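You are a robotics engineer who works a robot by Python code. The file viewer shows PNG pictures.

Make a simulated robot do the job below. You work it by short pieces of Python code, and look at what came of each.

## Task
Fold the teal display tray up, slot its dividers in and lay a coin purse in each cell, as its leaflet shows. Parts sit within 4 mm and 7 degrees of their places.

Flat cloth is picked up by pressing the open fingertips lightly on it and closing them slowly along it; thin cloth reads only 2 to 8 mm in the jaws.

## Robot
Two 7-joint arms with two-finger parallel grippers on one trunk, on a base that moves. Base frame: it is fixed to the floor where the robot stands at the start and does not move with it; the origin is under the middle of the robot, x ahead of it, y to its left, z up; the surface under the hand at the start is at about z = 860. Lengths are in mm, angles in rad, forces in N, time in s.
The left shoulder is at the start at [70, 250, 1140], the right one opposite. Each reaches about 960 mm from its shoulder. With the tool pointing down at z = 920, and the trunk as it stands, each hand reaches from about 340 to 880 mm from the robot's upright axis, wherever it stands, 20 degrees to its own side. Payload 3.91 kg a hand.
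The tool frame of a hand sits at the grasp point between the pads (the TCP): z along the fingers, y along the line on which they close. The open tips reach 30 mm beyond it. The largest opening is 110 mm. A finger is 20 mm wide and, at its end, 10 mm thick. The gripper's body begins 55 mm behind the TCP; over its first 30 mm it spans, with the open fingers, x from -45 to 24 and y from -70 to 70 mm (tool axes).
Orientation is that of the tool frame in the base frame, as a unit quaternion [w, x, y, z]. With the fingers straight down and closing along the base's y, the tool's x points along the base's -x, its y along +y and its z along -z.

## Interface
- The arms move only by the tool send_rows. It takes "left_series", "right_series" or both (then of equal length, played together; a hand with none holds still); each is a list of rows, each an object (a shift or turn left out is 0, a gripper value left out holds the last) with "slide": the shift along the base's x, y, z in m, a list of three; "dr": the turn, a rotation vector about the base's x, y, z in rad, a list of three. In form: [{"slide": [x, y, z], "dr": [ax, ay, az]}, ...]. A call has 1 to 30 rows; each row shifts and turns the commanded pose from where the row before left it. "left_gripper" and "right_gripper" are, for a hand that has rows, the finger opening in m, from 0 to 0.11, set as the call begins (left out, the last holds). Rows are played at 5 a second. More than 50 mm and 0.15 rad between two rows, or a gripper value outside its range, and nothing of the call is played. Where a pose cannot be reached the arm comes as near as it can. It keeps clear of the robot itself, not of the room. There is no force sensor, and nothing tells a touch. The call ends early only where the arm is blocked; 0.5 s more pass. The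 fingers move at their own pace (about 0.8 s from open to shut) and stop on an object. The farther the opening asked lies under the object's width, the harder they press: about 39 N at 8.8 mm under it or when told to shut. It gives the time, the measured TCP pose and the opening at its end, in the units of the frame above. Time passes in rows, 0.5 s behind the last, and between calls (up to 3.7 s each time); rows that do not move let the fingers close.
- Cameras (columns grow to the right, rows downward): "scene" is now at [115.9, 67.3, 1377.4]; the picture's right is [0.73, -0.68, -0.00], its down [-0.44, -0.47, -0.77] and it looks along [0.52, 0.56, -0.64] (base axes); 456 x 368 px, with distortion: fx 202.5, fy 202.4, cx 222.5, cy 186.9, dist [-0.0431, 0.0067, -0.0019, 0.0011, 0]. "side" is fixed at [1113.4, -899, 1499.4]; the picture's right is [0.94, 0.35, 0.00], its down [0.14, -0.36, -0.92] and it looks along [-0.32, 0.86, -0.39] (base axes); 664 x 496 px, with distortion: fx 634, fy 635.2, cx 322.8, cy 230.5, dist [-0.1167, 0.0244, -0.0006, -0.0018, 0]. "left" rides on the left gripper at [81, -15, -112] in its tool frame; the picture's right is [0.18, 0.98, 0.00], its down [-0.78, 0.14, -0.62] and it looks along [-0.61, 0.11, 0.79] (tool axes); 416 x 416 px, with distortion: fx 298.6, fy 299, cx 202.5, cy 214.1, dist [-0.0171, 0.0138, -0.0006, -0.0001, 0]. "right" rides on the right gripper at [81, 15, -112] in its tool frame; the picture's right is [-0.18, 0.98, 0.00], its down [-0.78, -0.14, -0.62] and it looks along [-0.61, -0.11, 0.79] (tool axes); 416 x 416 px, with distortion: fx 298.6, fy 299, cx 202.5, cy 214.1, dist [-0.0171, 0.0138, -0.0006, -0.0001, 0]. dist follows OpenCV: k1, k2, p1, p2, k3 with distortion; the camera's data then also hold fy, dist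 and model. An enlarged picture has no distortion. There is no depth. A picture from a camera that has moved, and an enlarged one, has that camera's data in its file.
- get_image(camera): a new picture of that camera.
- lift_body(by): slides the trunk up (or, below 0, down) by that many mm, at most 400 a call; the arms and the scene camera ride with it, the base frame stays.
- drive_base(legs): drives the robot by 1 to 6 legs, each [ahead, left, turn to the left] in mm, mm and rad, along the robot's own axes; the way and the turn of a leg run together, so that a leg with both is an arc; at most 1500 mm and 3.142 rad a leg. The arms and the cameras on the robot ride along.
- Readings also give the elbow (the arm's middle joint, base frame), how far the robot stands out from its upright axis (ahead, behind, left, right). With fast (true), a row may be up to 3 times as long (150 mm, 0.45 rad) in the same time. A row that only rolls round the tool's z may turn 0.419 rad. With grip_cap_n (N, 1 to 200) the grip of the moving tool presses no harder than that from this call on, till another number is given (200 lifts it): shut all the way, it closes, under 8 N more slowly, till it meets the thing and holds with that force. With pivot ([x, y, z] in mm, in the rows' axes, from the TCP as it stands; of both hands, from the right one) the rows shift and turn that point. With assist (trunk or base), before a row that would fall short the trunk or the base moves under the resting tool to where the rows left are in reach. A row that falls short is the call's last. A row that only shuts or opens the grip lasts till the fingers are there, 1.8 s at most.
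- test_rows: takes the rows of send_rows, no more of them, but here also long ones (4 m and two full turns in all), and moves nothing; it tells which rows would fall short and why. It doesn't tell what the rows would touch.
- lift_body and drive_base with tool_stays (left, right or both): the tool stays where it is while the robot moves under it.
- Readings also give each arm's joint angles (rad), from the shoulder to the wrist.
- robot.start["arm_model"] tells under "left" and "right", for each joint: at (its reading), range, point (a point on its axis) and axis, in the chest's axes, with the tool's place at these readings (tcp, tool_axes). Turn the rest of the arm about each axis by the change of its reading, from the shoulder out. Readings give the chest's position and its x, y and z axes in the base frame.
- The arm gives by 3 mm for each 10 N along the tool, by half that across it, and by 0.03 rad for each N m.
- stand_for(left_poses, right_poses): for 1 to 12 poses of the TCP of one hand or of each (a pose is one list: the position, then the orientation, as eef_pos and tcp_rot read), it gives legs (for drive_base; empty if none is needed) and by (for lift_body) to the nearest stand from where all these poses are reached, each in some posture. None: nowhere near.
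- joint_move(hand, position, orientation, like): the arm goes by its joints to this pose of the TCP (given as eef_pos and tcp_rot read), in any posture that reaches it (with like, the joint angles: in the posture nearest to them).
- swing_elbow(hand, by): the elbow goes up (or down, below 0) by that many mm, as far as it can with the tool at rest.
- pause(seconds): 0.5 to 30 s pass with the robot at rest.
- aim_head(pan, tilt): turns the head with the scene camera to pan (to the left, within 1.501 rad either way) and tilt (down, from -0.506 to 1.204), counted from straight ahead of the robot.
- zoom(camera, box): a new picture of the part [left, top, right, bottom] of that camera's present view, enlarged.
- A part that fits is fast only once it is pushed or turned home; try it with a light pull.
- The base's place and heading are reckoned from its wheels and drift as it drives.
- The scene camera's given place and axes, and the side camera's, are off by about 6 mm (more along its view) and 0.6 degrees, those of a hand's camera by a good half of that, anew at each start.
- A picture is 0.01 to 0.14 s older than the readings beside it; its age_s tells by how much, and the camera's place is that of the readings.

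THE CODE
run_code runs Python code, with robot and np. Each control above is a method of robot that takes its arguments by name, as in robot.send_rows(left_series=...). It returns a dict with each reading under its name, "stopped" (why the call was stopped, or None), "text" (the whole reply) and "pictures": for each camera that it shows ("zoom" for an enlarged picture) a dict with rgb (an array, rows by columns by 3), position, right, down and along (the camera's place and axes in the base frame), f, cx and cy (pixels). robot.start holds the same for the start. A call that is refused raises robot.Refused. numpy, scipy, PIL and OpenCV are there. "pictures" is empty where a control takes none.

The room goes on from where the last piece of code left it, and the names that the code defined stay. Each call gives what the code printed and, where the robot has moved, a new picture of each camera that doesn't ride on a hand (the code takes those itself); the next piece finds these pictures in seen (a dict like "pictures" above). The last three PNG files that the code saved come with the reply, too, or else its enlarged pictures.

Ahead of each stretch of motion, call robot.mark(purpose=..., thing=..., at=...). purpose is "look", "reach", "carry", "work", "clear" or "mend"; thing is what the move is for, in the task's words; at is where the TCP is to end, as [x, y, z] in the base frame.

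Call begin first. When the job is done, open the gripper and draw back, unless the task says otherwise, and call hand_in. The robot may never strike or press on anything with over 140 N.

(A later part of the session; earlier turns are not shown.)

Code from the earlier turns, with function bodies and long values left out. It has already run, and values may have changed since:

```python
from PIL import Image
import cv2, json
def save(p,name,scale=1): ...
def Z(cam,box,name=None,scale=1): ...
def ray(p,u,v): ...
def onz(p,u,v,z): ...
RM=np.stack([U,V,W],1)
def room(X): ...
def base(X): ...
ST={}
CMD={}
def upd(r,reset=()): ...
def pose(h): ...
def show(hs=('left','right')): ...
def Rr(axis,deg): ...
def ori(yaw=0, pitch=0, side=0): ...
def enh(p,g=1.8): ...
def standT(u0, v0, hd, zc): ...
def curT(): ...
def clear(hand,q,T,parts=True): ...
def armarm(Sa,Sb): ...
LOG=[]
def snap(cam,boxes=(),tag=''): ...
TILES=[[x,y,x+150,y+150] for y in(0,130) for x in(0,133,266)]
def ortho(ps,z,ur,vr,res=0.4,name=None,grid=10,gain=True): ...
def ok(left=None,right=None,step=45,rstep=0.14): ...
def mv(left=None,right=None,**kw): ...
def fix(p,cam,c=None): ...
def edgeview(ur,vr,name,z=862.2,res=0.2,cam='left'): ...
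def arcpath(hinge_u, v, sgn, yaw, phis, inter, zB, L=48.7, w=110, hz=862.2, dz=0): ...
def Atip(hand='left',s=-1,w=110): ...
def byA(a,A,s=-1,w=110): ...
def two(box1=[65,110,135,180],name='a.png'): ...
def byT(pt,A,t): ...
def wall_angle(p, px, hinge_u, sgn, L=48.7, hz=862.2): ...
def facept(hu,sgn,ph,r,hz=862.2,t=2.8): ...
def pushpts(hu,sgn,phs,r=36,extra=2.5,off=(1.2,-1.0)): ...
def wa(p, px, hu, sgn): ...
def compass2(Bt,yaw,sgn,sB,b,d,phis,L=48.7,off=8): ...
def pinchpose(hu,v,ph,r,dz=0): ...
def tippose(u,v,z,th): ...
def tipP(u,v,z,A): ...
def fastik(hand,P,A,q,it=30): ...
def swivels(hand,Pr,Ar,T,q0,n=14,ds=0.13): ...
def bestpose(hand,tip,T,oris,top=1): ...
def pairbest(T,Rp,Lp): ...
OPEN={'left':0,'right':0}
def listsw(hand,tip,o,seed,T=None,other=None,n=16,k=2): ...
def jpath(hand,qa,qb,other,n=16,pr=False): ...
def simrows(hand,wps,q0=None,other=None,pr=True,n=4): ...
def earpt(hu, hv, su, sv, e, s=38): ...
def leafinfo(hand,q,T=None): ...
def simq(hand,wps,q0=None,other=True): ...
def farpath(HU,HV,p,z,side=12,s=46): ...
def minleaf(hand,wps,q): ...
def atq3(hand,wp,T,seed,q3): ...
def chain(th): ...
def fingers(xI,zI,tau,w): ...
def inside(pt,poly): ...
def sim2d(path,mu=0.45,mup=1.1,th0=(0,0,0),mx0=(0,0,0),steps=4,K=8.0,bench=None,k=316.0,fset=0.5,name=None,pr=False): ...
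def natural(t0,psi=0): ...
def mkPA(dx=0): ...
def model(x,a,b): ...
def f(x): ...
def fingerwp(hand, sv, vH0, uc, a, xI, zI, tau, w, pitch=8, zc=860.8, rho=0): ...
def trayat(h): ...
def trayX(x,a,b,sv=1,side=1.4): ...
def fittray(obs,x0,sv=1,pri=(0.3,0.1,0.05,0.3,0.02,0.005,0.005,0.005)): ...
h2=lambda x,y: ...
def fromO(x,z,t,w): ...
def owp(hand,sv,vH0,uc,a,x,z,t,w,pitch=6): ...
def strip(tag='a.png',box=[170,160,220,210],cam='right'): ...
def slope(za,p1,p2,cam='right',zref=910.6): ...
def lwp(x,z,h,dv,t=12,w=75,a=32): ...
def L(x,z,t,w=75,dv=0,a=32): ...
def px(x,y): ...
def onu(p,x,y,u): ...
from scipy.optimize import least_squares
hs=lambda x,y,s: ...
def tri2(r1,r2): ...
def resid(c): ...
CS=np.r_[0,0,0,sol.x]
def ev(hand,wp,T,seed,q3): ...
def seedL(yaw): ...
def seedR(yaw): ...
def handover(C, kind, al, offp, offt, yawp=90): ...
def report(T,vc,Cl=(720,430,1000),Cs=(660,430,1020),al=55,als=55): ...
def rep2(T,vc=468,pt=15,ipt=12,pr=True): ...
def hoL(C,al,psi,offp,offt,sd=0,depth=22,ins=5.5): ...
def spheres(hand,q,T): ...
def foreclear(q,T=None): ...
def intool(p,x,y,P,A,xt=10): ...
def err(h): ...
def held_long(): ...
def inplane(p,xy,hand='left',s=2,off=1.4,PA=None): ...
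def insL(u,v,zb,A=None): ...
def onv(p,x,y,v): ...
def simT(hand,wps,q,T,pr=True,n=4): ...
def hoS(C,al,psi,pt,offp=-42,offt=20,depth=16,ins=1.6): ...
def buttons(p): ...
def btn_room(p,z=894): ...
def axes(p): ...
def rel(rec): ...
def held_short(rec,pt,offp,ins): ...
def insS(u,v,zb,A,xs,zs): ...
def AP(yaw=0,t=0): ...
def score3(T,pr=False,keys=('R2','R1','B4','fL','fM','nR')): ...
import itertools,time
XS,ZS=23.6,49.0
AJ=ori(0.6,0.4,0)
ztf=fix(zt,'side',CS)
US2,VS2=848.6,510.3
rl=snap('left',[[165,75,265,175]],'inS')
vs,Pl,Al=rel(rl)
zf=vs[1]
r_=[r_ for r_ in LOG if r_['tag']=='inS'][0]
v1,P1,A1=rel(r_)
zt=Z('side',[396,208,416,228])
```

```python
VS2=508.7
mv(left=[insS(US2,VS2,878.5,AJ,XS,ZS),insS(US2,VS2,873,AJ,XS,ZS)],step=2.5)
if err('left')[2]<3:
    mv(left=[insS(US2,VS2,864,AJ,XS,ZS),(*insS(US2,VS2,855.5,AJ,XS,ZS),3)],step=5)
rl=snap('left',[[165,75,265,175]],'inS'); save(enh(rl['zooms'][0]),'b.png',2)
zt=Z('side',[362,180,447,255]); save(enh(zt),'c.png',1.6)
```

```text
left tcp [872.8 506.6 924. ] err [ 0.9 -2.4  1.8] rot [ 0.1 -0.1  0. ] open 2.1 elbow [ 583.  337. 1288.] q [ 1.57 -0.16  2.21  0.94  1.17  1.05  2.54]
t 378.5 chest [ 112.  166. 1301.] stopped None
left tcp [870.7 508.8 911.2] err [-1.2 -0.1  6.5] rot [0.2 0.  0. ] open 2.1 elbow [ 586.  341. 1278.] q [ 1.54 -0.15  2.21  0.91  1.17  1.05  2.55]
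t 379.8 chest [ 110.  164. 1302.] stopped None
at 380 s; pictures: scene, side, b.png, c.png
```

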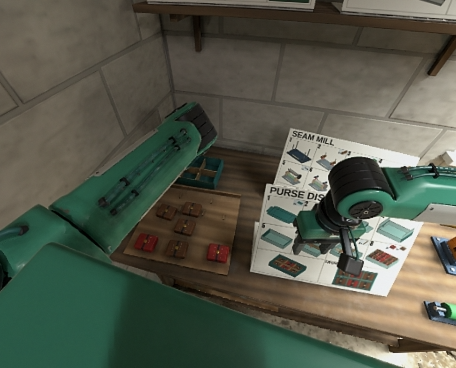

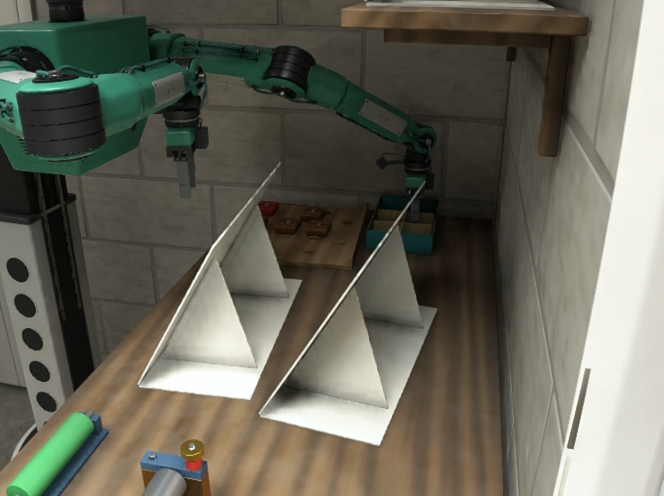

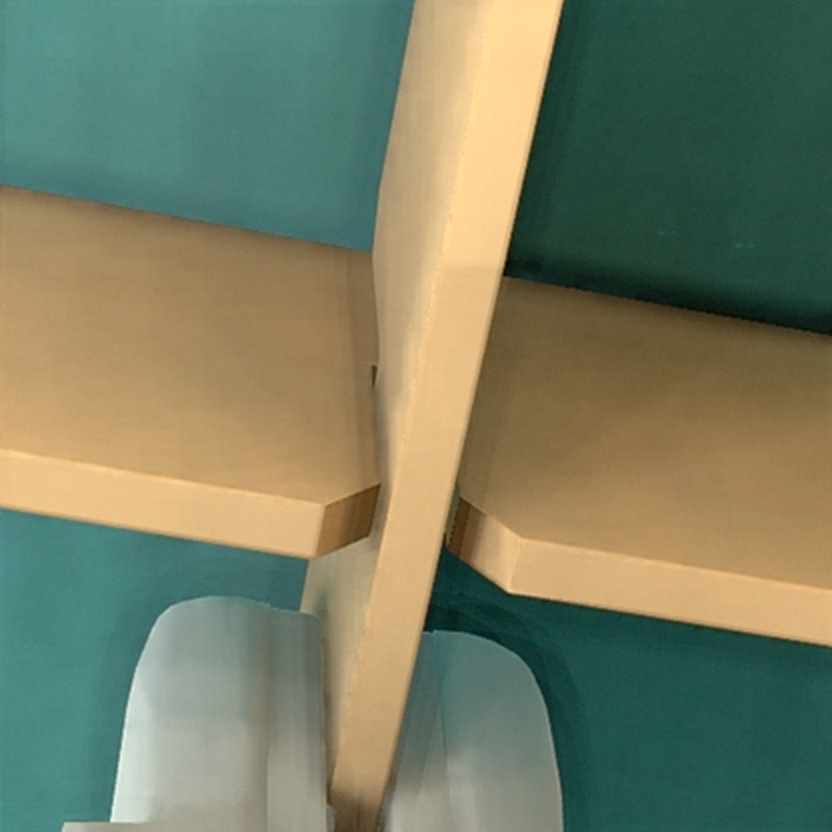

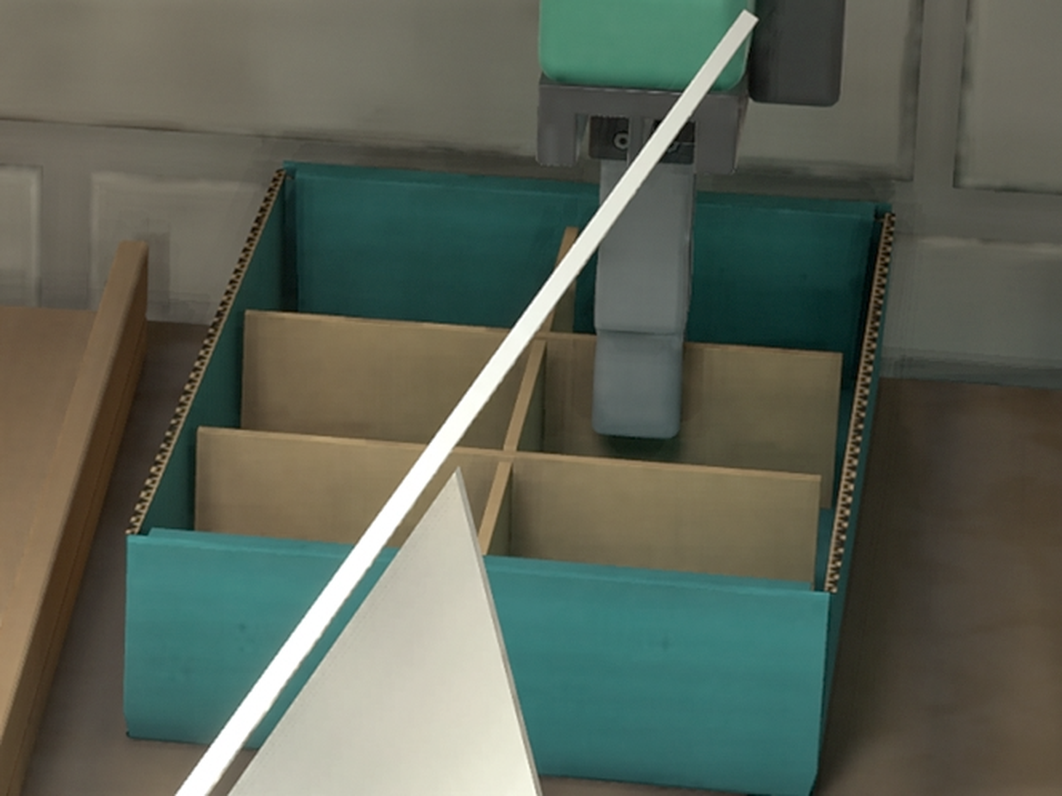

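```python
def redmask(p):
    a=p['rgb'].astype(float); return ((a[...,0]>2.0*a[...,1])&(a[...,0]>1.9*a[...,2])&(a[...,0]>25)).astype(np.uint8)
zA=fix(Z('scene',[203,240,235,267]),'scene'); zB=fix(Z('scene',[131,230,163,257]),'scene')
def hullpts(p):
    m=cv2.morphologyEx(redmask(p),cv2.MORPH_OPEN,np.ones((3,3),np.uint8)); m=cv2.morphologyEx(m,cv2.MORPH_CLOSE,np.ones((1,61),np.uint8))
    cs,_=cv2.findContours(m,cv2.RETR_EXTERNAL,cv2.CHAIN_APPROX_NONE); c=max(cs,key=cv2.contourArea); h=cv2.convexHull(c)
    im=np.zeros_like(m); cv2.fillConvexPoly(im,h,1); c=cv2.findContours(im,cv2.RETR_EXTERNAL,cv2.CHAIN_APPROX_NONE)[0][0][:,0,:]
    return c[::6]
def raysdist(p,pts,c,yaw,W,L_,H,r,zb=870.6):
    Rz=Rr([0,0,1],yaw); out=[]; hb=np.array([W/2-r,L_/2-r,H/2-r])
    O=np.array([room(ray(p,*x)[0]) for x in pts[:1]])[0]; Dn=np.array([room(ray(p,*x)[1]) for x in pts]); Dn/=np.linalg.norm(Dn,axis=1)[:,None]
    o=Rz.T@(O-[c[0],c[1],zb+H/2]); d=Dn@Rz; t=-(d@o)
    for it in range(60):
        X=o+t[:,None]*d; Q=np.clip(X,-hb,hb); t=((Q-o)*d).sum(1)
    X=o+t[:,None]*d; return np.linalg.norm(X-np.clip(X,-hb,hb),axis=1)-r
for p,c0 in ((zA,(496.5,253)),(zB,(470.7,501))):
    pts=hullpts(p)
    for H in (21,22.5,24):
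        s=least_squares(lambda x:raysdist(p,pts,x[:2],x[2],x[3],x[4],H,x[5]),[*c0,0,55,66,7],loss='soft_l1',f_scale=0.3); print(H,s.x.round(1),np.std(s.fun).round(2))
im=enh(zA)['rgb'].copy(); 
for x in hullpts(zA): cv2.circle(im,tuple(int(a) for a in x),1,(0,255,0),-1)
Image.fromarray(im).resize((im.shape[1]*2,im.shape[0]*2)).save('a.png')
```

```text
21 [494.9 253.8   4.1  57.3  68.4   8.1] 0.2
22.5 [494.5 253.6   4.1  56.6  68.2   8. ] 0.18
24 [494.2 253.5   4.1  55.9  67.9   8. ] 0.16
21 [468.7 501.6   2.   57.   68.5   7.6] 0.17
22.5 [468.4 501.2   2.   56.5  67.8   7.7] 0.11
24 [468.1 500.8   2.1  56.1  67.3   7.9] 0.12
at 380 s; pictures: a.png
```

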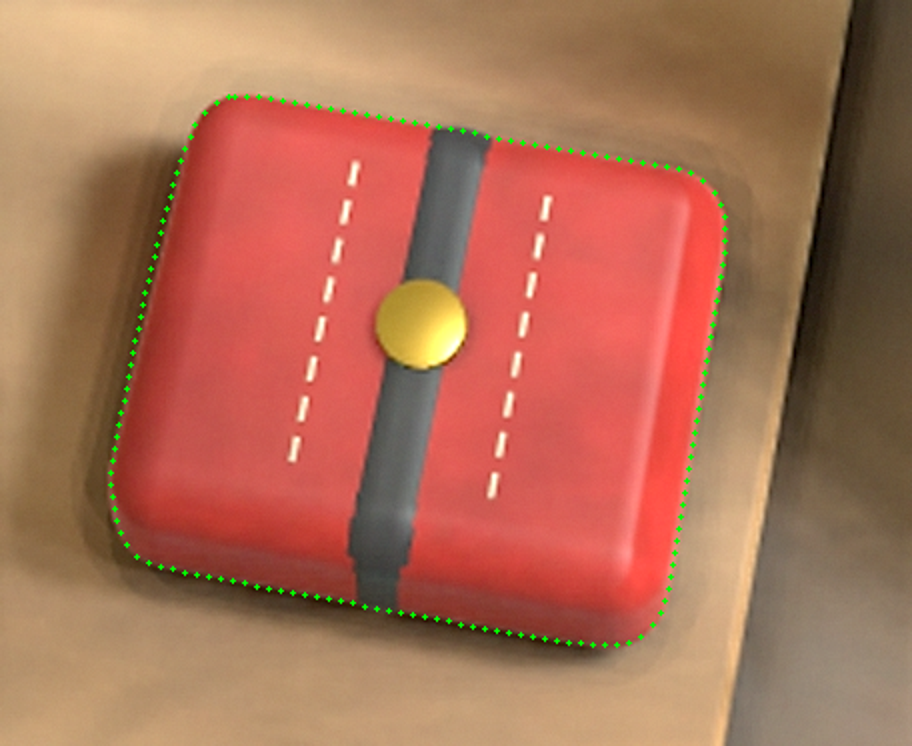

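```python
picks={'B1':(642,395.5,0),'B2':(605.5,485,0),'B3':(561.5,394,0),'B4':(476,389,0),'R1':(470.7,494,0),'R2':(496.5,253,0)}
cells={'nR':(810,328.5,0),'fR':(886.5,328.5,0),'nM':(810,408.6,0),'fM':(886.5,408.6,0),'nL':(810,488.5,0),'fL':(886.5,488.5,0)}
res=[]
for u0,v0,hd in itertools.product((10,35,60),(30,70,110),(-26,-32,-38)):
    res.append((round(score3(standT(u0,v0,np.radians(hd),1304))),u0,v0,hd))
res=sorted(res)[::-1]; print(res[:10])
ql=np.array(ST['left_joint angles']); T2=curT()
OPEN['left']=10
wl=[insS(US2,VS2-60,862,AJ,XS,ZS),(insS(US2,VS2-60,925,AJ,XS,ZS)[0],AJ),(np.array([760,450,1000.]),ori(-60,0,0))]
q=simT('left',wl,ql,T2)
def simdrive(q,wp,Ta,stand,n=8):
    ha=np.arctan2(Ta[1][1,0],Ta[1][0,0]); a=np.array([Ta[0][0]-5*np.cos(ha),Ta[0][1]-5*np.sin(ha),ha,Ta[0][2]]); b=np.array([stand[0],stand[1],np.radians(stand[2]),Ta[0][2]])
    for s in np.linspace(0,1,n+1)[1:]:
        T=standT(*(a+s*(b-a))); q=simT('left',[wp],q,T,pr=(s in(0.5,1.0)),n=2)
    return q,T
q3_,T3=simdrive(q,wl[-1],T2,(35,70,-32))
```

```text
[(28, 10, 110, -38), (23, 35, 110, -32), (22, 35, 70, -32), (20, 10, 110, -32), (19, 60, 30, -26), (16, 35, 70, -26), (14, 60, 70, -26), (12, 35, 30, -32), (12, 10, 70, -38), (11, 35, 70, -38)]
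   l [872. 449. 911.] [ 1.54 -0.23  2.21  0.91  1.17  1.05  2.64] el [ 578.  305. 1278.] L1 153(3) L2 277(21) {}
   l [872. 449. 974.] [ 1.65 -0.27  2.2   1.01  1.15  1.11  2.61] el [ 574.  291. 1320.] L1 176(3) L2 280(21) {}
   l [ 760.  450. 1000.] [ 1.9  -0.39  2.4   1.54  1.16  0.92  1.28] el [ 542.  245. 1409.] L1 221(6) L2 320(31) {}
   l [ 760.  450. 1000.] [ 1.88 -0.03  2.29  1.58  1.18  0.9   1.11] el [ 580.  215. 1414.] L1 214(6) L2 320(31) {}
   l [ 760.  450. 1000.] [1.88 0.36 2.15 1.53 1.18 0.93 0.98] el [ 610.  188. 1405.] L1 204(6) L2 320(31) {}
at 380 s; pictures: none, as the robot has not moved
```

```python
order=[('B1','fR'),('B2','fL'),('B3','nL'),('B4','nR'),('R1','fM'),('R2','nM')]
qr=np.array(ST['right_joint angles']); OPEN['left']=66; OPEN['right']=52
def simall(stand,pr=False):
    import io,contextlib
    with contextlib.redirect_stdout(io.StringIO()): q,T=simdrive(q,wl[-1],T2,stand) if False else simdrive(qA,wl[-1],T2,stand)
    So=spheres('right',qr,T)[0]; mins={}; Q=[]
    for a,b in order:
        pa,pb=picks[a],cells[b]
        for nm,tip in ((a,(*pa[:2],925)),(a,(*pa[:2],884)),(a,(*pa[:2],925)),(b,(*pb[:2],935)),(b,(*pb[:2],902)),(b,(*pb[:2],930))):
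            q=simT('left',[tipP(*tip,AP())],q,T,False,n=6); d,S=clear('left',q,T,False); d['aa']=armarm(S,So); Q.append(q)
            for k,v in d.items(): mins[k]=min(mins.get(k,1e9),v)
            if pr and tip[2] in(884,902,925): print(nm,tip[2],q.round(2),S[3,:3].round(),{k:round(v) for k,v in d.items() if v<50})
    Q=np.array(Q); print(stand,'min',Q.min(0).round(2),'max',Q.max(0).round(2),{k:round(v) for k,v in mins.items() if v<80})
qA=q
for st in ((35,70,-32),(10,110,-38),(20,70,-32),(20,40,-30),(0,70,-36)): simall(st)
```

```text
(35, 70, -32) min [ 1.55  0.3   1.92  0.79  0.71 -0.81 -1.1 ] max [2.96 1.17 3.33 2.41 2.15 1.11 0.96] {'side': 8, 'leaf': 65}
(10, 110, -38) min [ 1.55  0.38  1.56  0.78  0.86 -1.57 -1.34] max [3.67 2.04 3.48 2.39 2.12 1.11 1.  ] {'side': -55, 'leaf': 65}
(20, 70, -32) min [ 1.51  0.32  1.98  0.67  1.   -0.91 -2.45] max [2.81 1.03 2.89 2.38 3.52 1.15 1.  ] {'side': 9, 'leaf': 65}
(20, 40, -30) min [ 1.45  0.28  2.05  0.53  0.94 -0.01 -0.77] max [ 7.19  2.09 20.94  5.29  4.64  5.25  5.96] {'side': -40, 'leaf': 65}
(0, 70, -36) min [ 1.44  0.43  1.87  0.54  0.7  -0.41 -0.82] max [2.87 1.06 2.84 2.35 2.08 1.19 1.03] {'side': 9, 'leaf': 65}
at 380 s; pictures: none, as the robot has not moved
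```

```python
simall((30,70,-32),True)
```

```text
B1 925 [2.02 0.36 2.35 1.92 1.34 0.58 0.16] [ 591.  194. 1452.] {}
B1 884 [1.95 0.42 2.43 1.87 1.4  0.53 0.1 ] [ 603.  210. 1422.] {}
B1 925 [2.02 0.36 2.35 1.92 1.34 0.58 0.16] [ 591.  194. 1452.] {}
fR 902 [1.63 0.32 2.29 1.01 1.07 1.01 0.97] [ 614.  164. 1312.] {}
B2 925 [ 2.08  0.57  2.24  1.9   1.29  0.57 -0.02] [ 591.  281. 1454.] {'side': 18}
B2 884 [ 2.01  0.64  2.34  1.85  1.34  0.5  -0.07] [ 599.  302. 1426.] {'side': 18}
B2 925 [ 2.08  0.57  2.24  1.9   1.29  0.57 -0.02] [ 591.  281. 1454.] {'side': 18}
fL 902 [1.54 0.63 2.28 0.75 1.04 1.1  0.87] [ 620.  287. 1281.] {'side': 14}
B3 925 [ 2.22  0.53  2.4   2.15  1.54  0.32 -0.25] [ 571.  277. 1497.] {}
B3 884 [ 2.12  0.6   2.49  2.09  1.74  0.29 -0.44] [ 587.  293. 1459.] {}
B3 925 [ 2.23  0.54  2.4   2.15  1.53  0.3  -0.25] [ 569.  283. 1498.] {}
nL 902 [1.74 0.57 2.32 1.18 1.01 0.89 0.64] [ 620.  263. 1346.] {'side': 14}
B4 925 [ 3.01  1.04  2.13  2.36  1.04 -0.42 -0.15] [ 439.  525. 1488.] {'side': 25}
B4 884 [ 3.02  1.18  2.12  2.29  0.93 -0.48 -0.1 ] [ 444.  548. 1437.] {'side': 2}
B4 925 [ 3.01  1.04  2.13  2.36  1.04 -0.42 -0.15] [ 438.  525. 1488.] {'side': 25}
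nR 902 [ 2.03  1.07  3.41  1.37  2.1  -0.79 -1.08] [ 563.  440. 1375.] {}
R1 925 [ 2.99  0.96  1.88  2.2   1.39 -0.1  -0.65] [ 434.  510. 1513.] {'side': 9}
R1 884 [ 3.15  1.1   1.79  2.14  1.17 -0.23 -0.5 ] [ 418.  552. 1466.] {'side': -2}
R1 925 [ 2.99  0.96  1.88  2.2   1.39 -0.11 -0.66] [ 433.  511. 1513.] {'side': 9}
fM 902 [ 1.74  1.07  3.66  0.92  2.29 -0.97 -1.45] [ 575.  432. 1321.] {}
R2 925 [ 2.81  1.42  2.79  2.4   1.13 -1.01 -0.05] [ 462.  560. 1349.] {'side': -10}
R2 884 [ 2.76  1.61  2.82  2.34  1.02 -1.12 -0.12] [ 441.  577. 1275.] {'side': -27}
R2 925 [ 2.79  1.41  2.8   2.4   1.13 -1.   -0.05] [ 463.  559. 1351.] {'side': -9}
nM 902 [ 2.05  1.24  3.46  1.3   2.02 -0.89 -1.21] [ 531.  494. 1350.] {}
(30, 70, -32) min [ 1.54  0.3   1.79  0.75  0.93 -1.12 -1.45] max [3.15 1.61 3.66 2.4  2.29 1.12 0.97] {'side': -27, 'leaf': 65}
at 380 s; pictures: none, as the robot has not moved
```

```python
def simseq(T,q3s,order,pr=False):
    a0=picks[order[0][0]]; seed0=np.array([1.6,0.2,2.2,1.9,1.7,0.9,0.1])
    rs=swivels('left',*tipP(*a0[:2],925,AP()),T,seed0,12,0.1); q=min(rs,key=lambda x:abs(x[1][2]-q3s))[1]
    So=spheres('right',qr,T)[0]; mins={}; Q=[]
    for a,b in order:
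        pa,pb=picks[a],cells[b]
        for nm,tip in ((a,(*pa[:2],925)),(a,(*pa[:2],884)),(a,(*pa[:2],925)),(b,(*pb[:2],935)),(b,(*pb[:2],902)),(b,(*pb[:2],930))):
            q=simT('left',[tipP(*tip,AP())],q,T,False,n=5); d,S=clear('left',q,T,False); d['aa']=armarm(S,So); d['el_side']=618-S[3,1]-68; Q.append(q)
            for k,v in d.items(): mins[k]=min(mins.get(k,1e9),v)
            if pr and tip[2] in(884,902): print(nm,tip[2],q.round(2),S[3,:3].round(),{k:round(v) for k,v in d.items() if v<50})
    Q=np.array(Q); return Q.min(0).round(2).tolist(),Q.max(0).round(2).tolist(),{k:round(v) for k,v in mins.items() if v<70 and k!='side'}
for st in ((30,70,-32,1304),(30,70,-32,1250),(0,100,-38,1250)):
    for q3s in (1.7,1.9,2.1):
        print(st,q3s,*simseq(standT(st[0],st[1],np.radians(st[2]),st[3]),q3s,order))
```

```text
(30, 70, -32, 1304) 1.7 [1.07, -0.57, 1.59, 0.75, 1.78, 1.4, -0.3] [1.32, 0.51, 1.99, 2.4, 2.21, 1.64, 0.92] {'leaf': -17, 'chest': 65, 'aa': 29}
(30, 70, -32, 1304) 1.9 [1.31, -0.4, 1.78, 0.75, 1.5, 1.1, -0.46] [1.62, 0.53, 2.27, 2.4, 2.13, 1.36, 0.9] {'leaf': 20}
(30, 70, -32, 1304) 2.1 [1.42, 0.1, 1.99, 0.75, 1.07, 0.48, -0.72] [2.07, 0.68, 2.67, 2.4, 2.28, 1.24, 0.91] {'leaf': 65}
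(30, 70, -32, 1250) 1.7 [1.3, -0.54, 1.64, 0.84, 1.63, 1.38, -0.41] [1.47, 0.49, 1.96, 2.47, 2.03, 1.54, 0.88] {'leaf': -37, 'aa': 46}
(30, 70, -32, 1250) 1.9 [1.45, -0.37, 1.82, 0.84, 1.35, 1.02, -0.53] [1.84, 0.51, 2.29, 2.47, 1.99, 1.37, 0.87] {'leaf': 27}
(30, 70, -32, 1250) 2.1 [1.57, 0.08, 1.99, 0.84, 0.96, 0.39, -0.68] [2.32, 0.7, 2.61, 2.47, 2.11, 1.25, 0.9] {'leaf': 65}
(0, 100, -38, 1250) 1.7 [1.28, -0.47, 1.63, 0.77, 1.66, 1.4, -0.35] [1.45, 0.61, 1.96, 2.43, 2.03, 1.56, 0.93] {'leaf': -23}
(0, 100, -38, 1250) 1.9 [1.45, -0.23, 1.85, 0.77, 1.29, 0.92, -0.5] [1.91, 0.63, 2.33, 2.43, 1.95, 1.36, 0.93] {'leaf': 33}
(0, 100, -38, 1250) 2.1 [1.57, 0.23, 1.92, 0.77, 0.94, -0.95, -1.26] [2.57, 1.21, 3.05, 2.43, 2.26, 1.25, 0.96] {'leaf': 65, 'el_side': 62}
at 380 s; pictures: none, as the robot has not moved
```

```python
robot.mark(purpose='carry',thing='display tray',at=list(base(insS(US2,VS2-60,862,AJ,XS,ZS)[0])))
wl=[(*insS(US2+0.5,VS2,861.5,AJ,XS,ZS),6),(*insS(US2+1,VS2-8,861.7,AJ,XS,ZS),4),(*insS(US2+1,VS2-54,861.7,AJ,XS,ZS),12),(*insS(US2+1,VS2-61.5,861.7,AJ,XS,ZS),4),(*insS(US2+1,VS2-60,860.5,AJ,XS,ZS),4)]
mv(left=wl)
rl=snap('left',TILES[:3],'towed'); save(enh(rl['full']),'a.png',2)
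zt=Z('side',[360,185,445,260]); save(enh(zt),'c.png',1.8)
```

```text
left tcp [872.5 448.1 912.5] err [-0.4 -0.8  2.8] rot [ 0.2 -0.1 -0.1] open 2.1 elbow [ 576.  297. 1278.] q [ 1.55 -0.26  2.2   0.95  1.19  1.04  2.62]
t 382.6 chest [ 112.  164. 1301.] stopped None
at 383 s; pictures: scene, side, a.png, c.png
```

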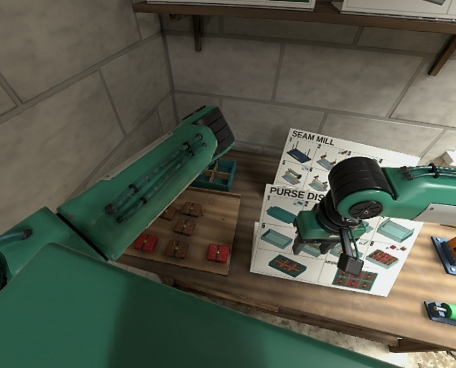

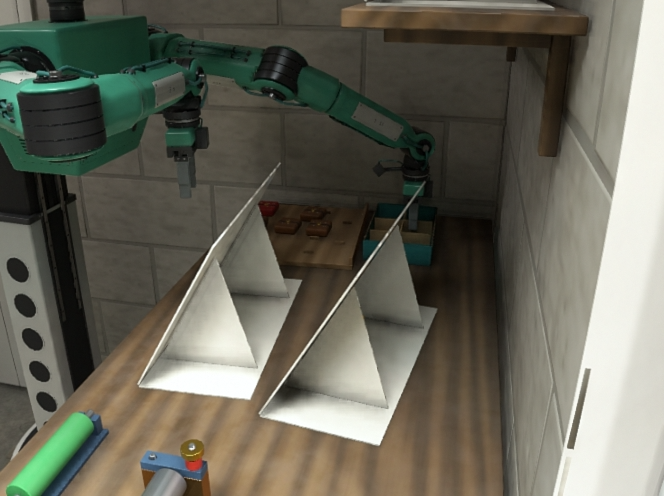

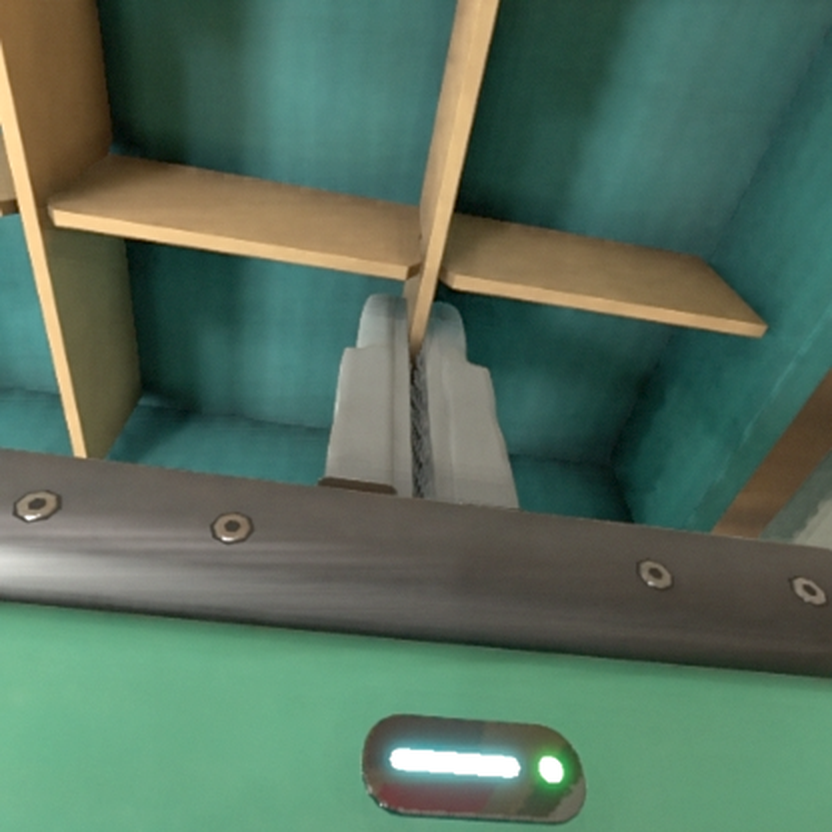

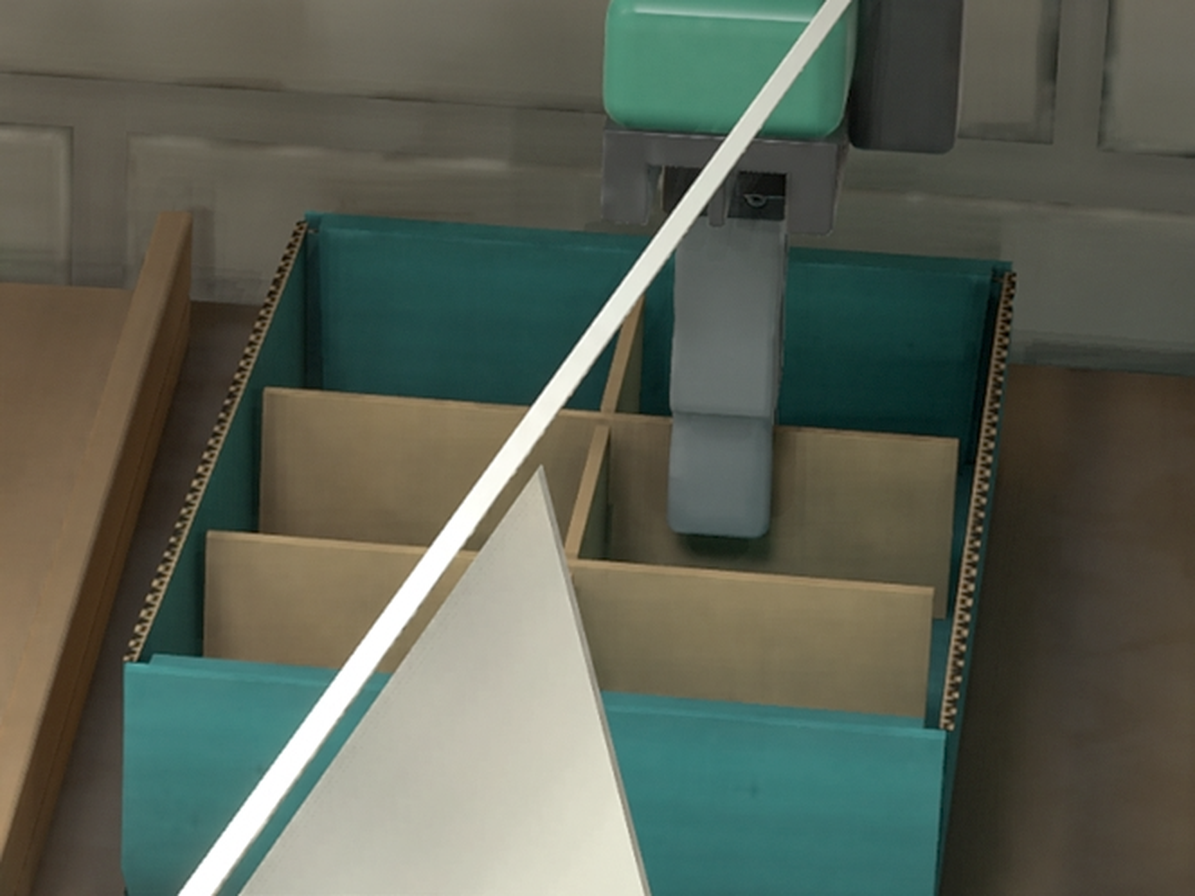

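```python
ztf=fix(zt,'side',CS)
for k,x,z in (('Rn',(124,663),909.5),('Rf',(945,731),909.5),('Ln',(306,213),909.5),('Lf',(1012,263),909.5),('S1 n',(207,533),902.2),('S1 f',(934,591),902.2),('S2 n',(265,390),902.2),('S2 f',(958,440),902.2)): print(k,room(onz(ztf,*hs(*x,1.8),z)).round(1))
Pl_=room(CMD['left'][0]); hold=(np.array([770,440,985.]),ori(-70,0,0))
wl=[(Pl_+[0,0,55],AJ,20),hold]
OPEN['left']=30; q=simT('left',wl,np.array(ST['left_joint angles']),curT())
q,T3=simdrive(q,hold,curT(),(30,70,-32)); simT('left',[tipP(642,395.5,925,AP())],q,T3)
print(ok(wl),ST['robot x, y, heading'])
```

```text
Rn [770.7 279.5 909.5]
Rf [928.2 280.4 909.5]
Ln [770.3 536.2 909.5]
Lf [926.9 537.  909.5]
S1 n [774.1 364.7 902.2]
S1 f [921.2 365.4 902.2]
S2 n [774.4 445.7 902.2]
S2 f [921.  447.9 902.2]
   l [873. 449. 965.] [ 1.63 -0.27  2.19  1.    1.17  1.1   2.6 ] el [ 576.  290. 1313.] L1 169(3) L2 280(21) {}
   l [770. 440. 985.] [ 1.87 -0.39  2.41  1.5   1.16  0.91  1.14] el [ 547.  244. 1396.] L1 208(6) L2 304(31) {}
   l [770. 440. 985.] [ 1.85 -0.04  2.3   1.54  1.18  0.9   0.98] el [ 582.  213. 1399.] L1 201(6) L2 304(31) {}
   l [770. 440. 985.] [1.84 0.36 2.17 1.48 1.18 0.93 0.85] el [ 608.  184. 1389.] L1 188(5) L2 304(31) {}
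   l [642. 396. 955.] [2.   0.33 2.33 1.93 1.37 0.62 0.15] el [ 591.  183. 1444.] L1 170(7) L2 295(19) {}
True [80.3, 175.1, 0.077]
at 383 s; pictures: scene, side
```

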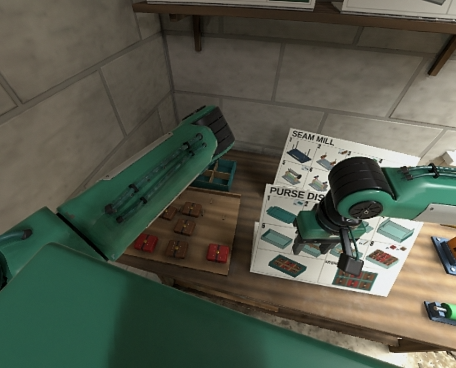

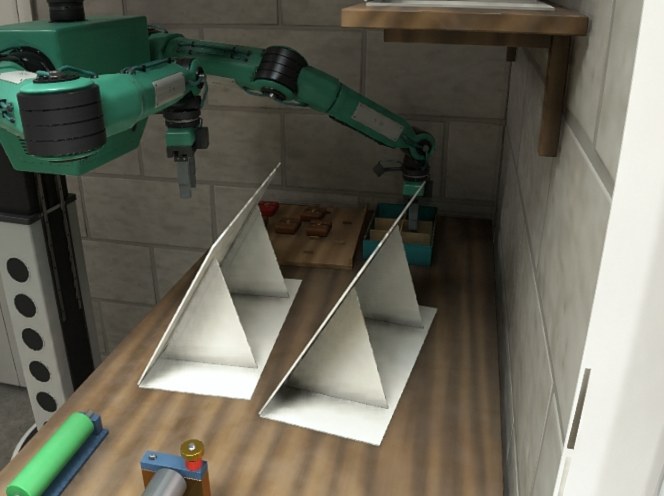

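```python
robot.mark(purpose='reach',thing='first brown coin purse',at=list(base(tipP(642,395.5,884,AP())[0])))
OPEN['left']=68
if mv(left=wl,lg=68,step=35):
    r0=snap('left',TILES,'predrive')
    r=robot.drive_base(legs=[[-44,-114,-0.494]],tool_stays='left'); upd(r,('right',)); print(r['stopped'],r['text'][-400:]); show()
    print(ST['robot x, y, heading'],room([*ST['robot x, y, heading'][:2],0]),np.degrees(np.arctan2(curT()[1][1,0],curT()[1][0,0])))
    r1=snap('left',TILES,'postdrive'); save(enh(r0['full']),'a.png',2); save(enh(r1['full']),'b.png',2)
```

```text
left tcp [768.  439.8 986.5] err [-2.  -0.2  1.5] rot [-0.1 -0.3 -0.2] open 67.8 elbow [ 547.  250. 1403.] q [ 1.88 -0.39  2.43  1.52  1.16  0.89  1.13]
t 385.9 chest [ 111.  164. 1306.] stopped None
None  52.0
right_joint angles: [1.63, 0.665, -1.6, 2.375, 1.602, -1.545, 1.386]
right_elbow: [191.4, -521.9, 1323.0]
trunk travel left (down, up): [-739.0, 201.0]
robot x, y, heading: [18.1, 74.5, -0.415]
stands out: [505.0, 290.0, 766.0, 548.0]
chest position: [27.1, 75.4, 1303.7]
chest axes: [[0.9164, -0.4003, -0.0041], [0.4003, 0.9164, -0.0012], [0.0042, -0.0006, 1.0]]
head pan, tilt: [0.298, 0.848]
left tcp [771.2 445.8 986.7] err [1.2 5.8 1.7] rot [-0.4  0.3  0.2] open 67.8 elbow [ 610.  193. 1398.] q [1.86 0.37 2.19 1.49 1.16 0.92 0.85]
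right tcp [ 288.7 -215.9 1121. ] err [0. 0. 0.] rot [0. 0. 0.] open 52.0 elbow [ 115. -544. 1323.] q [ 1.63  0.67 -1.6   2.38  1.6  -1.54  1.39]
t 390.5 chest [  38.   71. 1304.] stopped None
[18.1, 74.5, -0.415] [28.53 71.16  0.  ] -31.789867207840587
at 390 s; pictures: scene, side, a.png, b.png
```

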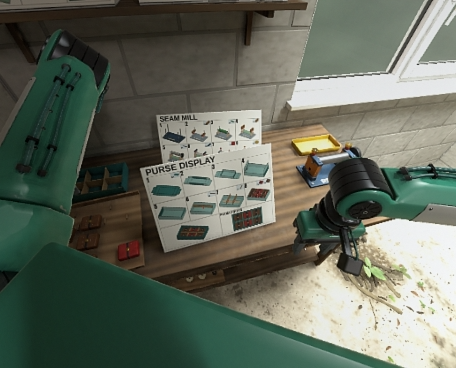

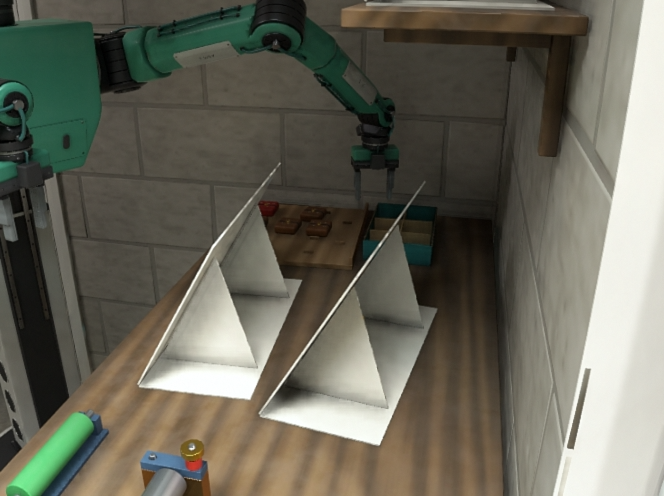

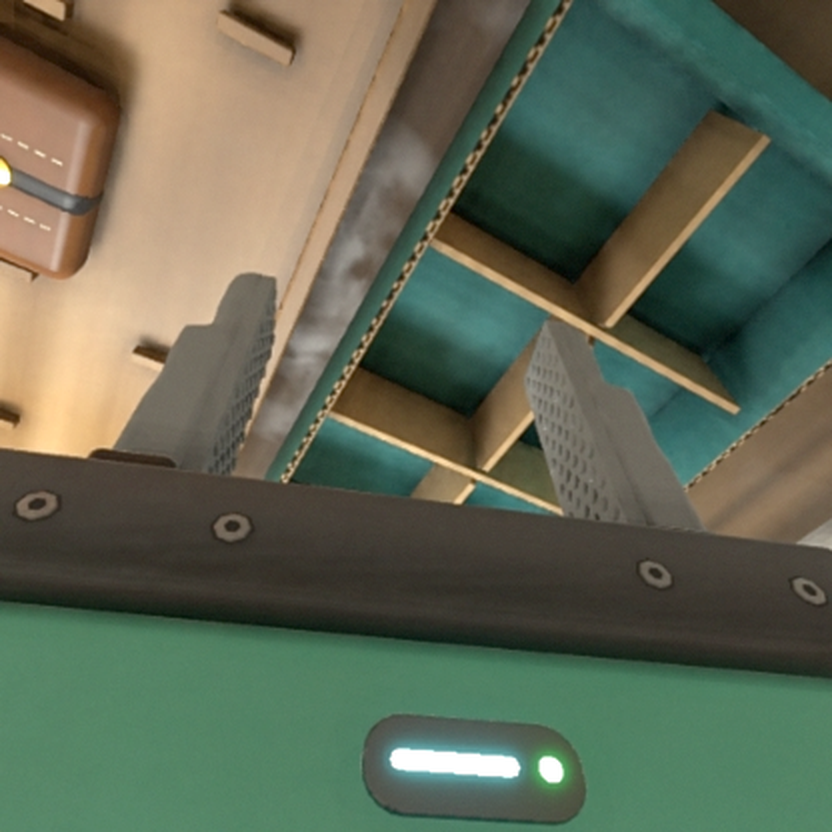

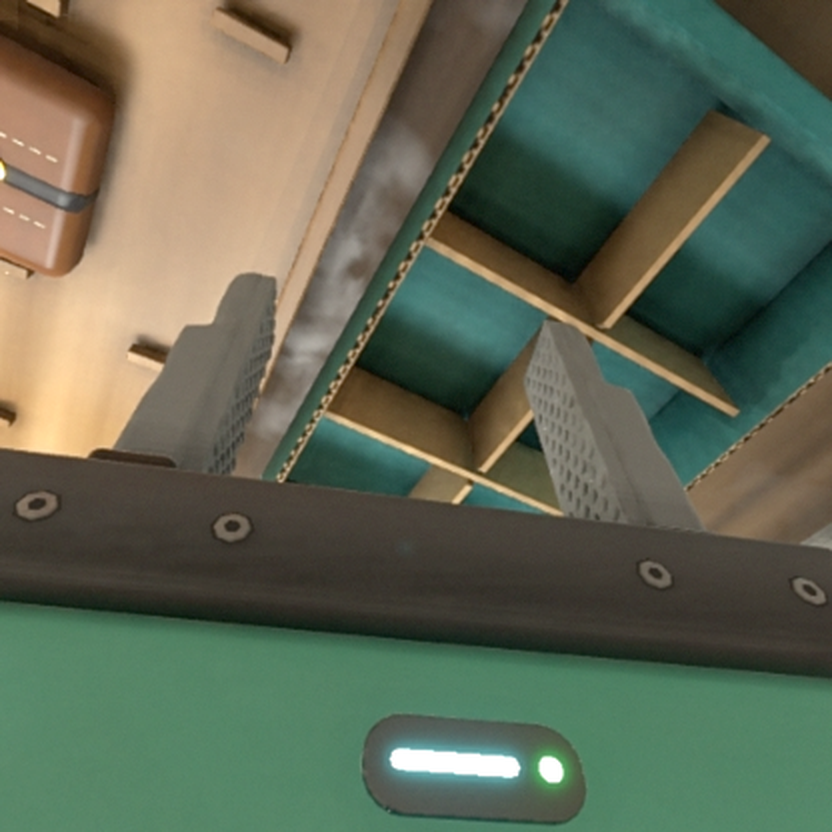

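```python
CMD['left']=pose('left')
v0_,_,_=rel(r0); v1_,_,_=rel(r1)
F={'long L end':((766,141),(766,140)),'S2 far':((737,411),(737,414)),'S2 near':((433,243),(428,242)),'S1 near':((331,414),(327,414)),'S2 x':((608,327),(605,328)),'S1 x':((482,470),(480,472))}
for k,(a,b) in F.items(): print(k,room(onz(v0_[0],*h2(*a),902.2)).round(1),room(onz(v1_[0],*h2(*b),902.2)).round(1))
ortho(v1_,902.2,(690,950),(330,570),0.3,'a.png')
T3=curT(); ql=np.array(ST['left_joint angles']); qr=np.array(ST['right_joint angles'])
picks={k:(u+2,v+6,0) for k,(u,v,t) in picks.items()}; cells={k:(u+3,v+6,0) for k,(u,v,t) in cells.items()}
hp=(room(pose('left')[0]),RM.T@pose('left')[1])
rs=sorted(swivels('left',*hp,T3,ql,8,0.1),key=lambda x:x[1][2])
for x in rs[1:10]:
    q=simT('left',[tipP(*picks['B1'][:2],925,AP())],x[1],T3,False); print(x[1].round(2),x[2][3,:3].round(),'-> q3 at B1',q[2].round(2))
for q3s in (1.95,2.0,2.05): print(q3s,*simseq(T3,q3s,order))
```

```text
long L end [845.8 523.8 902.2] [846.5 529.4 902.2]
S2 far [920.  448.2 902.2] [922.  453.8 902.2]
S2 near [774.4 446.2 902.2] [775.  450.7 902.2]
S1 near [775.6 364.3 902.2] [777.1 368.5 902.2]
S2 x [847.2 451.3 902.2] [848.1 456.2 902.2]
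S1 x [847.  369.3 902.2] [849.4 373.9 902.2]
[1.55 0.22 1.89 1.48 1.56 1.26 0.78] [ 609.  135. 1291.] -> q3 at B1 2.0
[1.6  0.24 1.93 1.48 1.5  1.21 0.78] [ 611.  140. 1308.] -> q3 at B1 2.05
[1.65 0.26 1.98 1.48 1.45 1.16 0.79] [ 612.  147. 1324.] -> q3 at B1 2.1
[1.69 0.28 2.02 1.48 1.39 1.11 0.79] [ 613.  155. 1340.] -> q3 at B1 2.16
[1.73 0.3  2.07 1.48 1.34 1.06 0.81] [ 613.  164. 1355.] -> q3 at B1 2.21
[1.78 0.32 2.11 1.48 1.28 1.01 0.82] [ 613.  174. 1370.] -> q3 at B1 2.26
[1.82 0.34 2.15 1.48 1.22 0.97 0.84] [ 612.  184. 1383.] -> q3 at B1 2.31
[1.86 0.37 2.19 1.48 1.15 0.92 0.86] [ 611.  195. 1396.] -> q3 at B1 2.35
[1.89 0.39 2.22 1.48 1.09 0.88 0.89] [ 610.  207. 1407.] -> q3 at B1 2.39
1.95 [1.34, -0.33, 1.83, 0.74, 1.42, 1.01, -0.5] [1.71, 0.54, 2.35, 2.4, 2.12, 1.34, 0.9] {'leaf': 33}
2.0 [1.38, -0.15, 1.92, 0.74, 1.21, 0.78, -0.6] [1.89, 0.55, 2.51, 2.4, 2.15, 1.29, 0.9] {'leaf': 57}
2.05 [1.4, -0.03, 1.96, 0.74, 1.07, 0.64, -0.66] [1.98, 0.59, 2.59, 2.4, 2.19, 1.27, 0.9] {'leaf': 65}
at 390 s; pictures: a.png
```

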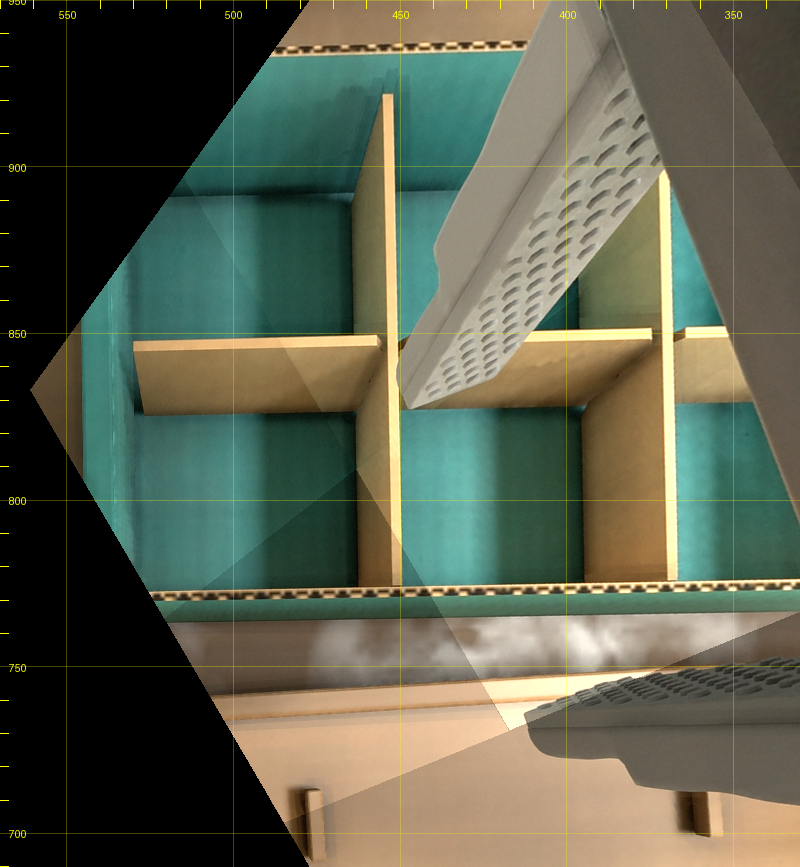

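```python
r=robot.swing_elbow(hand='left',by=-95); upd(r,('left',)); show(('left',))
hov=tipP(644,401,915,AP(1.5))
simT('left',[hov],np.array(ST['left_joint angles']),curT())
mv(left=[hov],step=40)
rl=snap('left',[[100,0,320,220]],'preB1'); save(enh(rl['full']),'a.png',2)
```

```text
left tcp [770.8 445.7 986.9] err [0. 0. 0.] rot [0. 0. 0.] open 67.8 elbow [ 608.  136. 1307.] q [1.59 0.23 1.93 1.49 1.52 1.22 0.77]
t 391.6 chest [  38.   71. 1307.] stopped None
   l [644. 401. 945.] [1.59 0.07 2.06 1.91 1.73 1.11 0.14] el [ 587.   76. 1304.] L1 83(6) L2 298(6) {}
left tcp [642.2 398.7 945.6] err [-1.8 -2.3  0.6] rot [ 0.2 -0.2  0.3] open 67.8 elbow [ 582.   73. 1305.] q [1.59 0.06 2.05 1.92 1.74 1.11 0.14]
t 393.3 chest [  37.   70. 1306.] stopped None
at 393 s; pictures: scene, side, a.png
```

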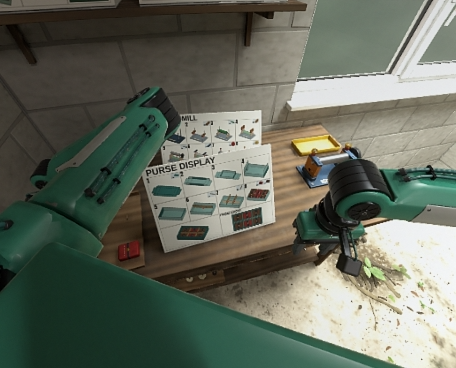

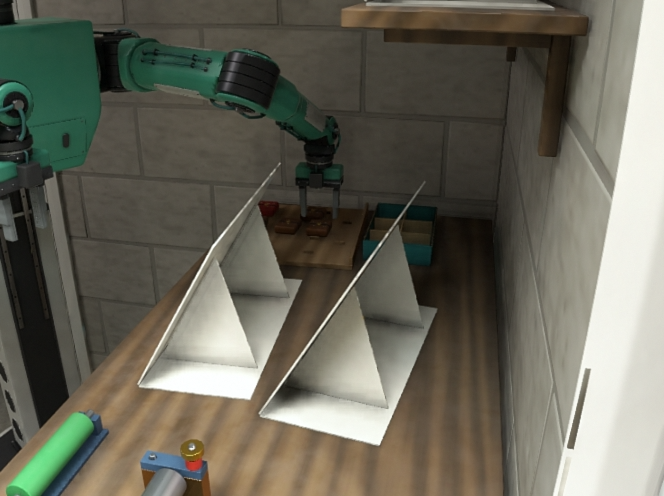

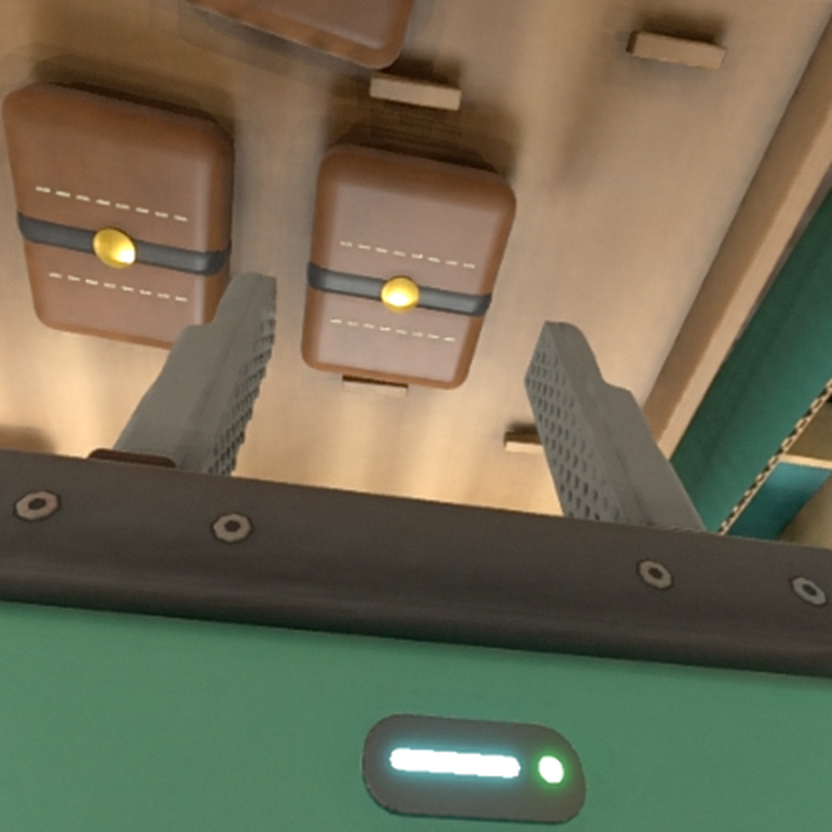

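```python
def stitches(vs,c,z,name=None,half=36,res=0.15):
    ur=(c[0]-half,c[0]+half); vr=(c[1]-half,c[1]+half)
    im=ortho(vs,z,ur,vr,res,None,grid=0,gain=False).astype(np.float32)
    g=im[...,1]; th=cv2.morphologyEx(g,cv2.MORPH_TOPHAT,np.ones((1,17),np.uint8)); bg=g-th
    s=th/np.maximum(bg,15); m=((s>0.5*np.percentile(s,99.7))&(im[...,2]>0.62*im[...,0])).astype(np.uint8)
    n,lab,st,ce=cv2.connectedComponentsWithStats(m)
    pts=np.array([[ur[1]-ce[i,1]*res,vr[1]-ce[i,0]*res] for i in range(1,n) if 1.8<st[i,3]*res<5.5 and st[i,2]*res<2.6 and st[i,4]*res*res>1.0])
    best=None
    T_=np.array([[a*5.75,b*12.1] for a in range(-3,4) for b in(-1,1)])
    for yw in np.radians(np.arange(-15,16,3)):
        R2=np.array([[np.cos(yw),-np.sin(yw)],[np.sin(yw),np.cos(yw)]]); Tt=T_@R2.T
        for p_ in pts:
            for t_ in Tt:
                d=np.linalg.norm((Tt+p_-t_)[:,None]-pts[None],axis=2); sc=np.exp(-(d.min(1)/1.3)**2).sum()
                if best is None or sc>best[0]: best=(sc,p_-t_,yw)
    def model(x):
        R2=np.array([[np.cos(x[2]),-np.sin(x[2])],[np.sin(x[2]),np.cos(x[2])]]); return (T_*[x[3],x[4]])@R2.T+x[:2]
    x=np.r_[best[1],best[2],1,1]
    for it in range(3):
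        d=np.linalg.norm(model(x)[:,None]-pts[None],axis=2); i=np.where(d.min(1)<2.0)[0]; j=d.argmin(1)[i]
        x=least_squares(lambda y:np.r_[(model(y)[i]-pts[j]).ravel(),(y[3]-1)*0.5,(y[4]-1)*0.5],x).x
    if name:
        o=(np.clip(im/np.percentile(im,99),0,1)*255).astype(np.uint8).copy()
        for p_ in model(x): cv2.drawMarker(o,(int((vr[1]-p_[1])/res),int((ur[1]-p_[0])/res)),(0,0,255),cv2.MARKER_CROSS,8)
        Image.fromarray(o).save(name)
    return dict(u=round(x[0],1),v=round(x[1],1),yaw=round(np.degrees(x[2]),1),su=round(x[3],3),sv=round(x[4],3),n=len(i),rms=round(float(np.sqrt(np.mean((model(x)[i]-pts[j])**2))),2))
rl['zooms']+= [Z('left',[0,30,130,180]),Z('left',[140,60,270,200])]
vs,Pl,Al=rel(rl); print('tip',room(Pl+Al@[0,0,30]).round(1))
print(stitches(vs,(644,400),893.3,'a.png')); print(stitches(vs,(563,399),893.3,'b.png'))
```

```text
tip [643.7 398.  915.6]
{'u': np.float64(638.6), 'v': np.float64(397.1), 'yaw': np.float64(1.3), 'su': np.float64(0.884), 'sv': np.float64(1.009), 'n': 14, 'rms': 0.02}
{'u': np.float64(557.4), 'v': np.float64(394.9), 'yaw': np.float64(-0.9), 'su': np.float64(0.882), 'sv': np.float64(1.011), 'n': 14, 'rms': 0.04}
at 393 s; pictures: a.png, b.png
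```

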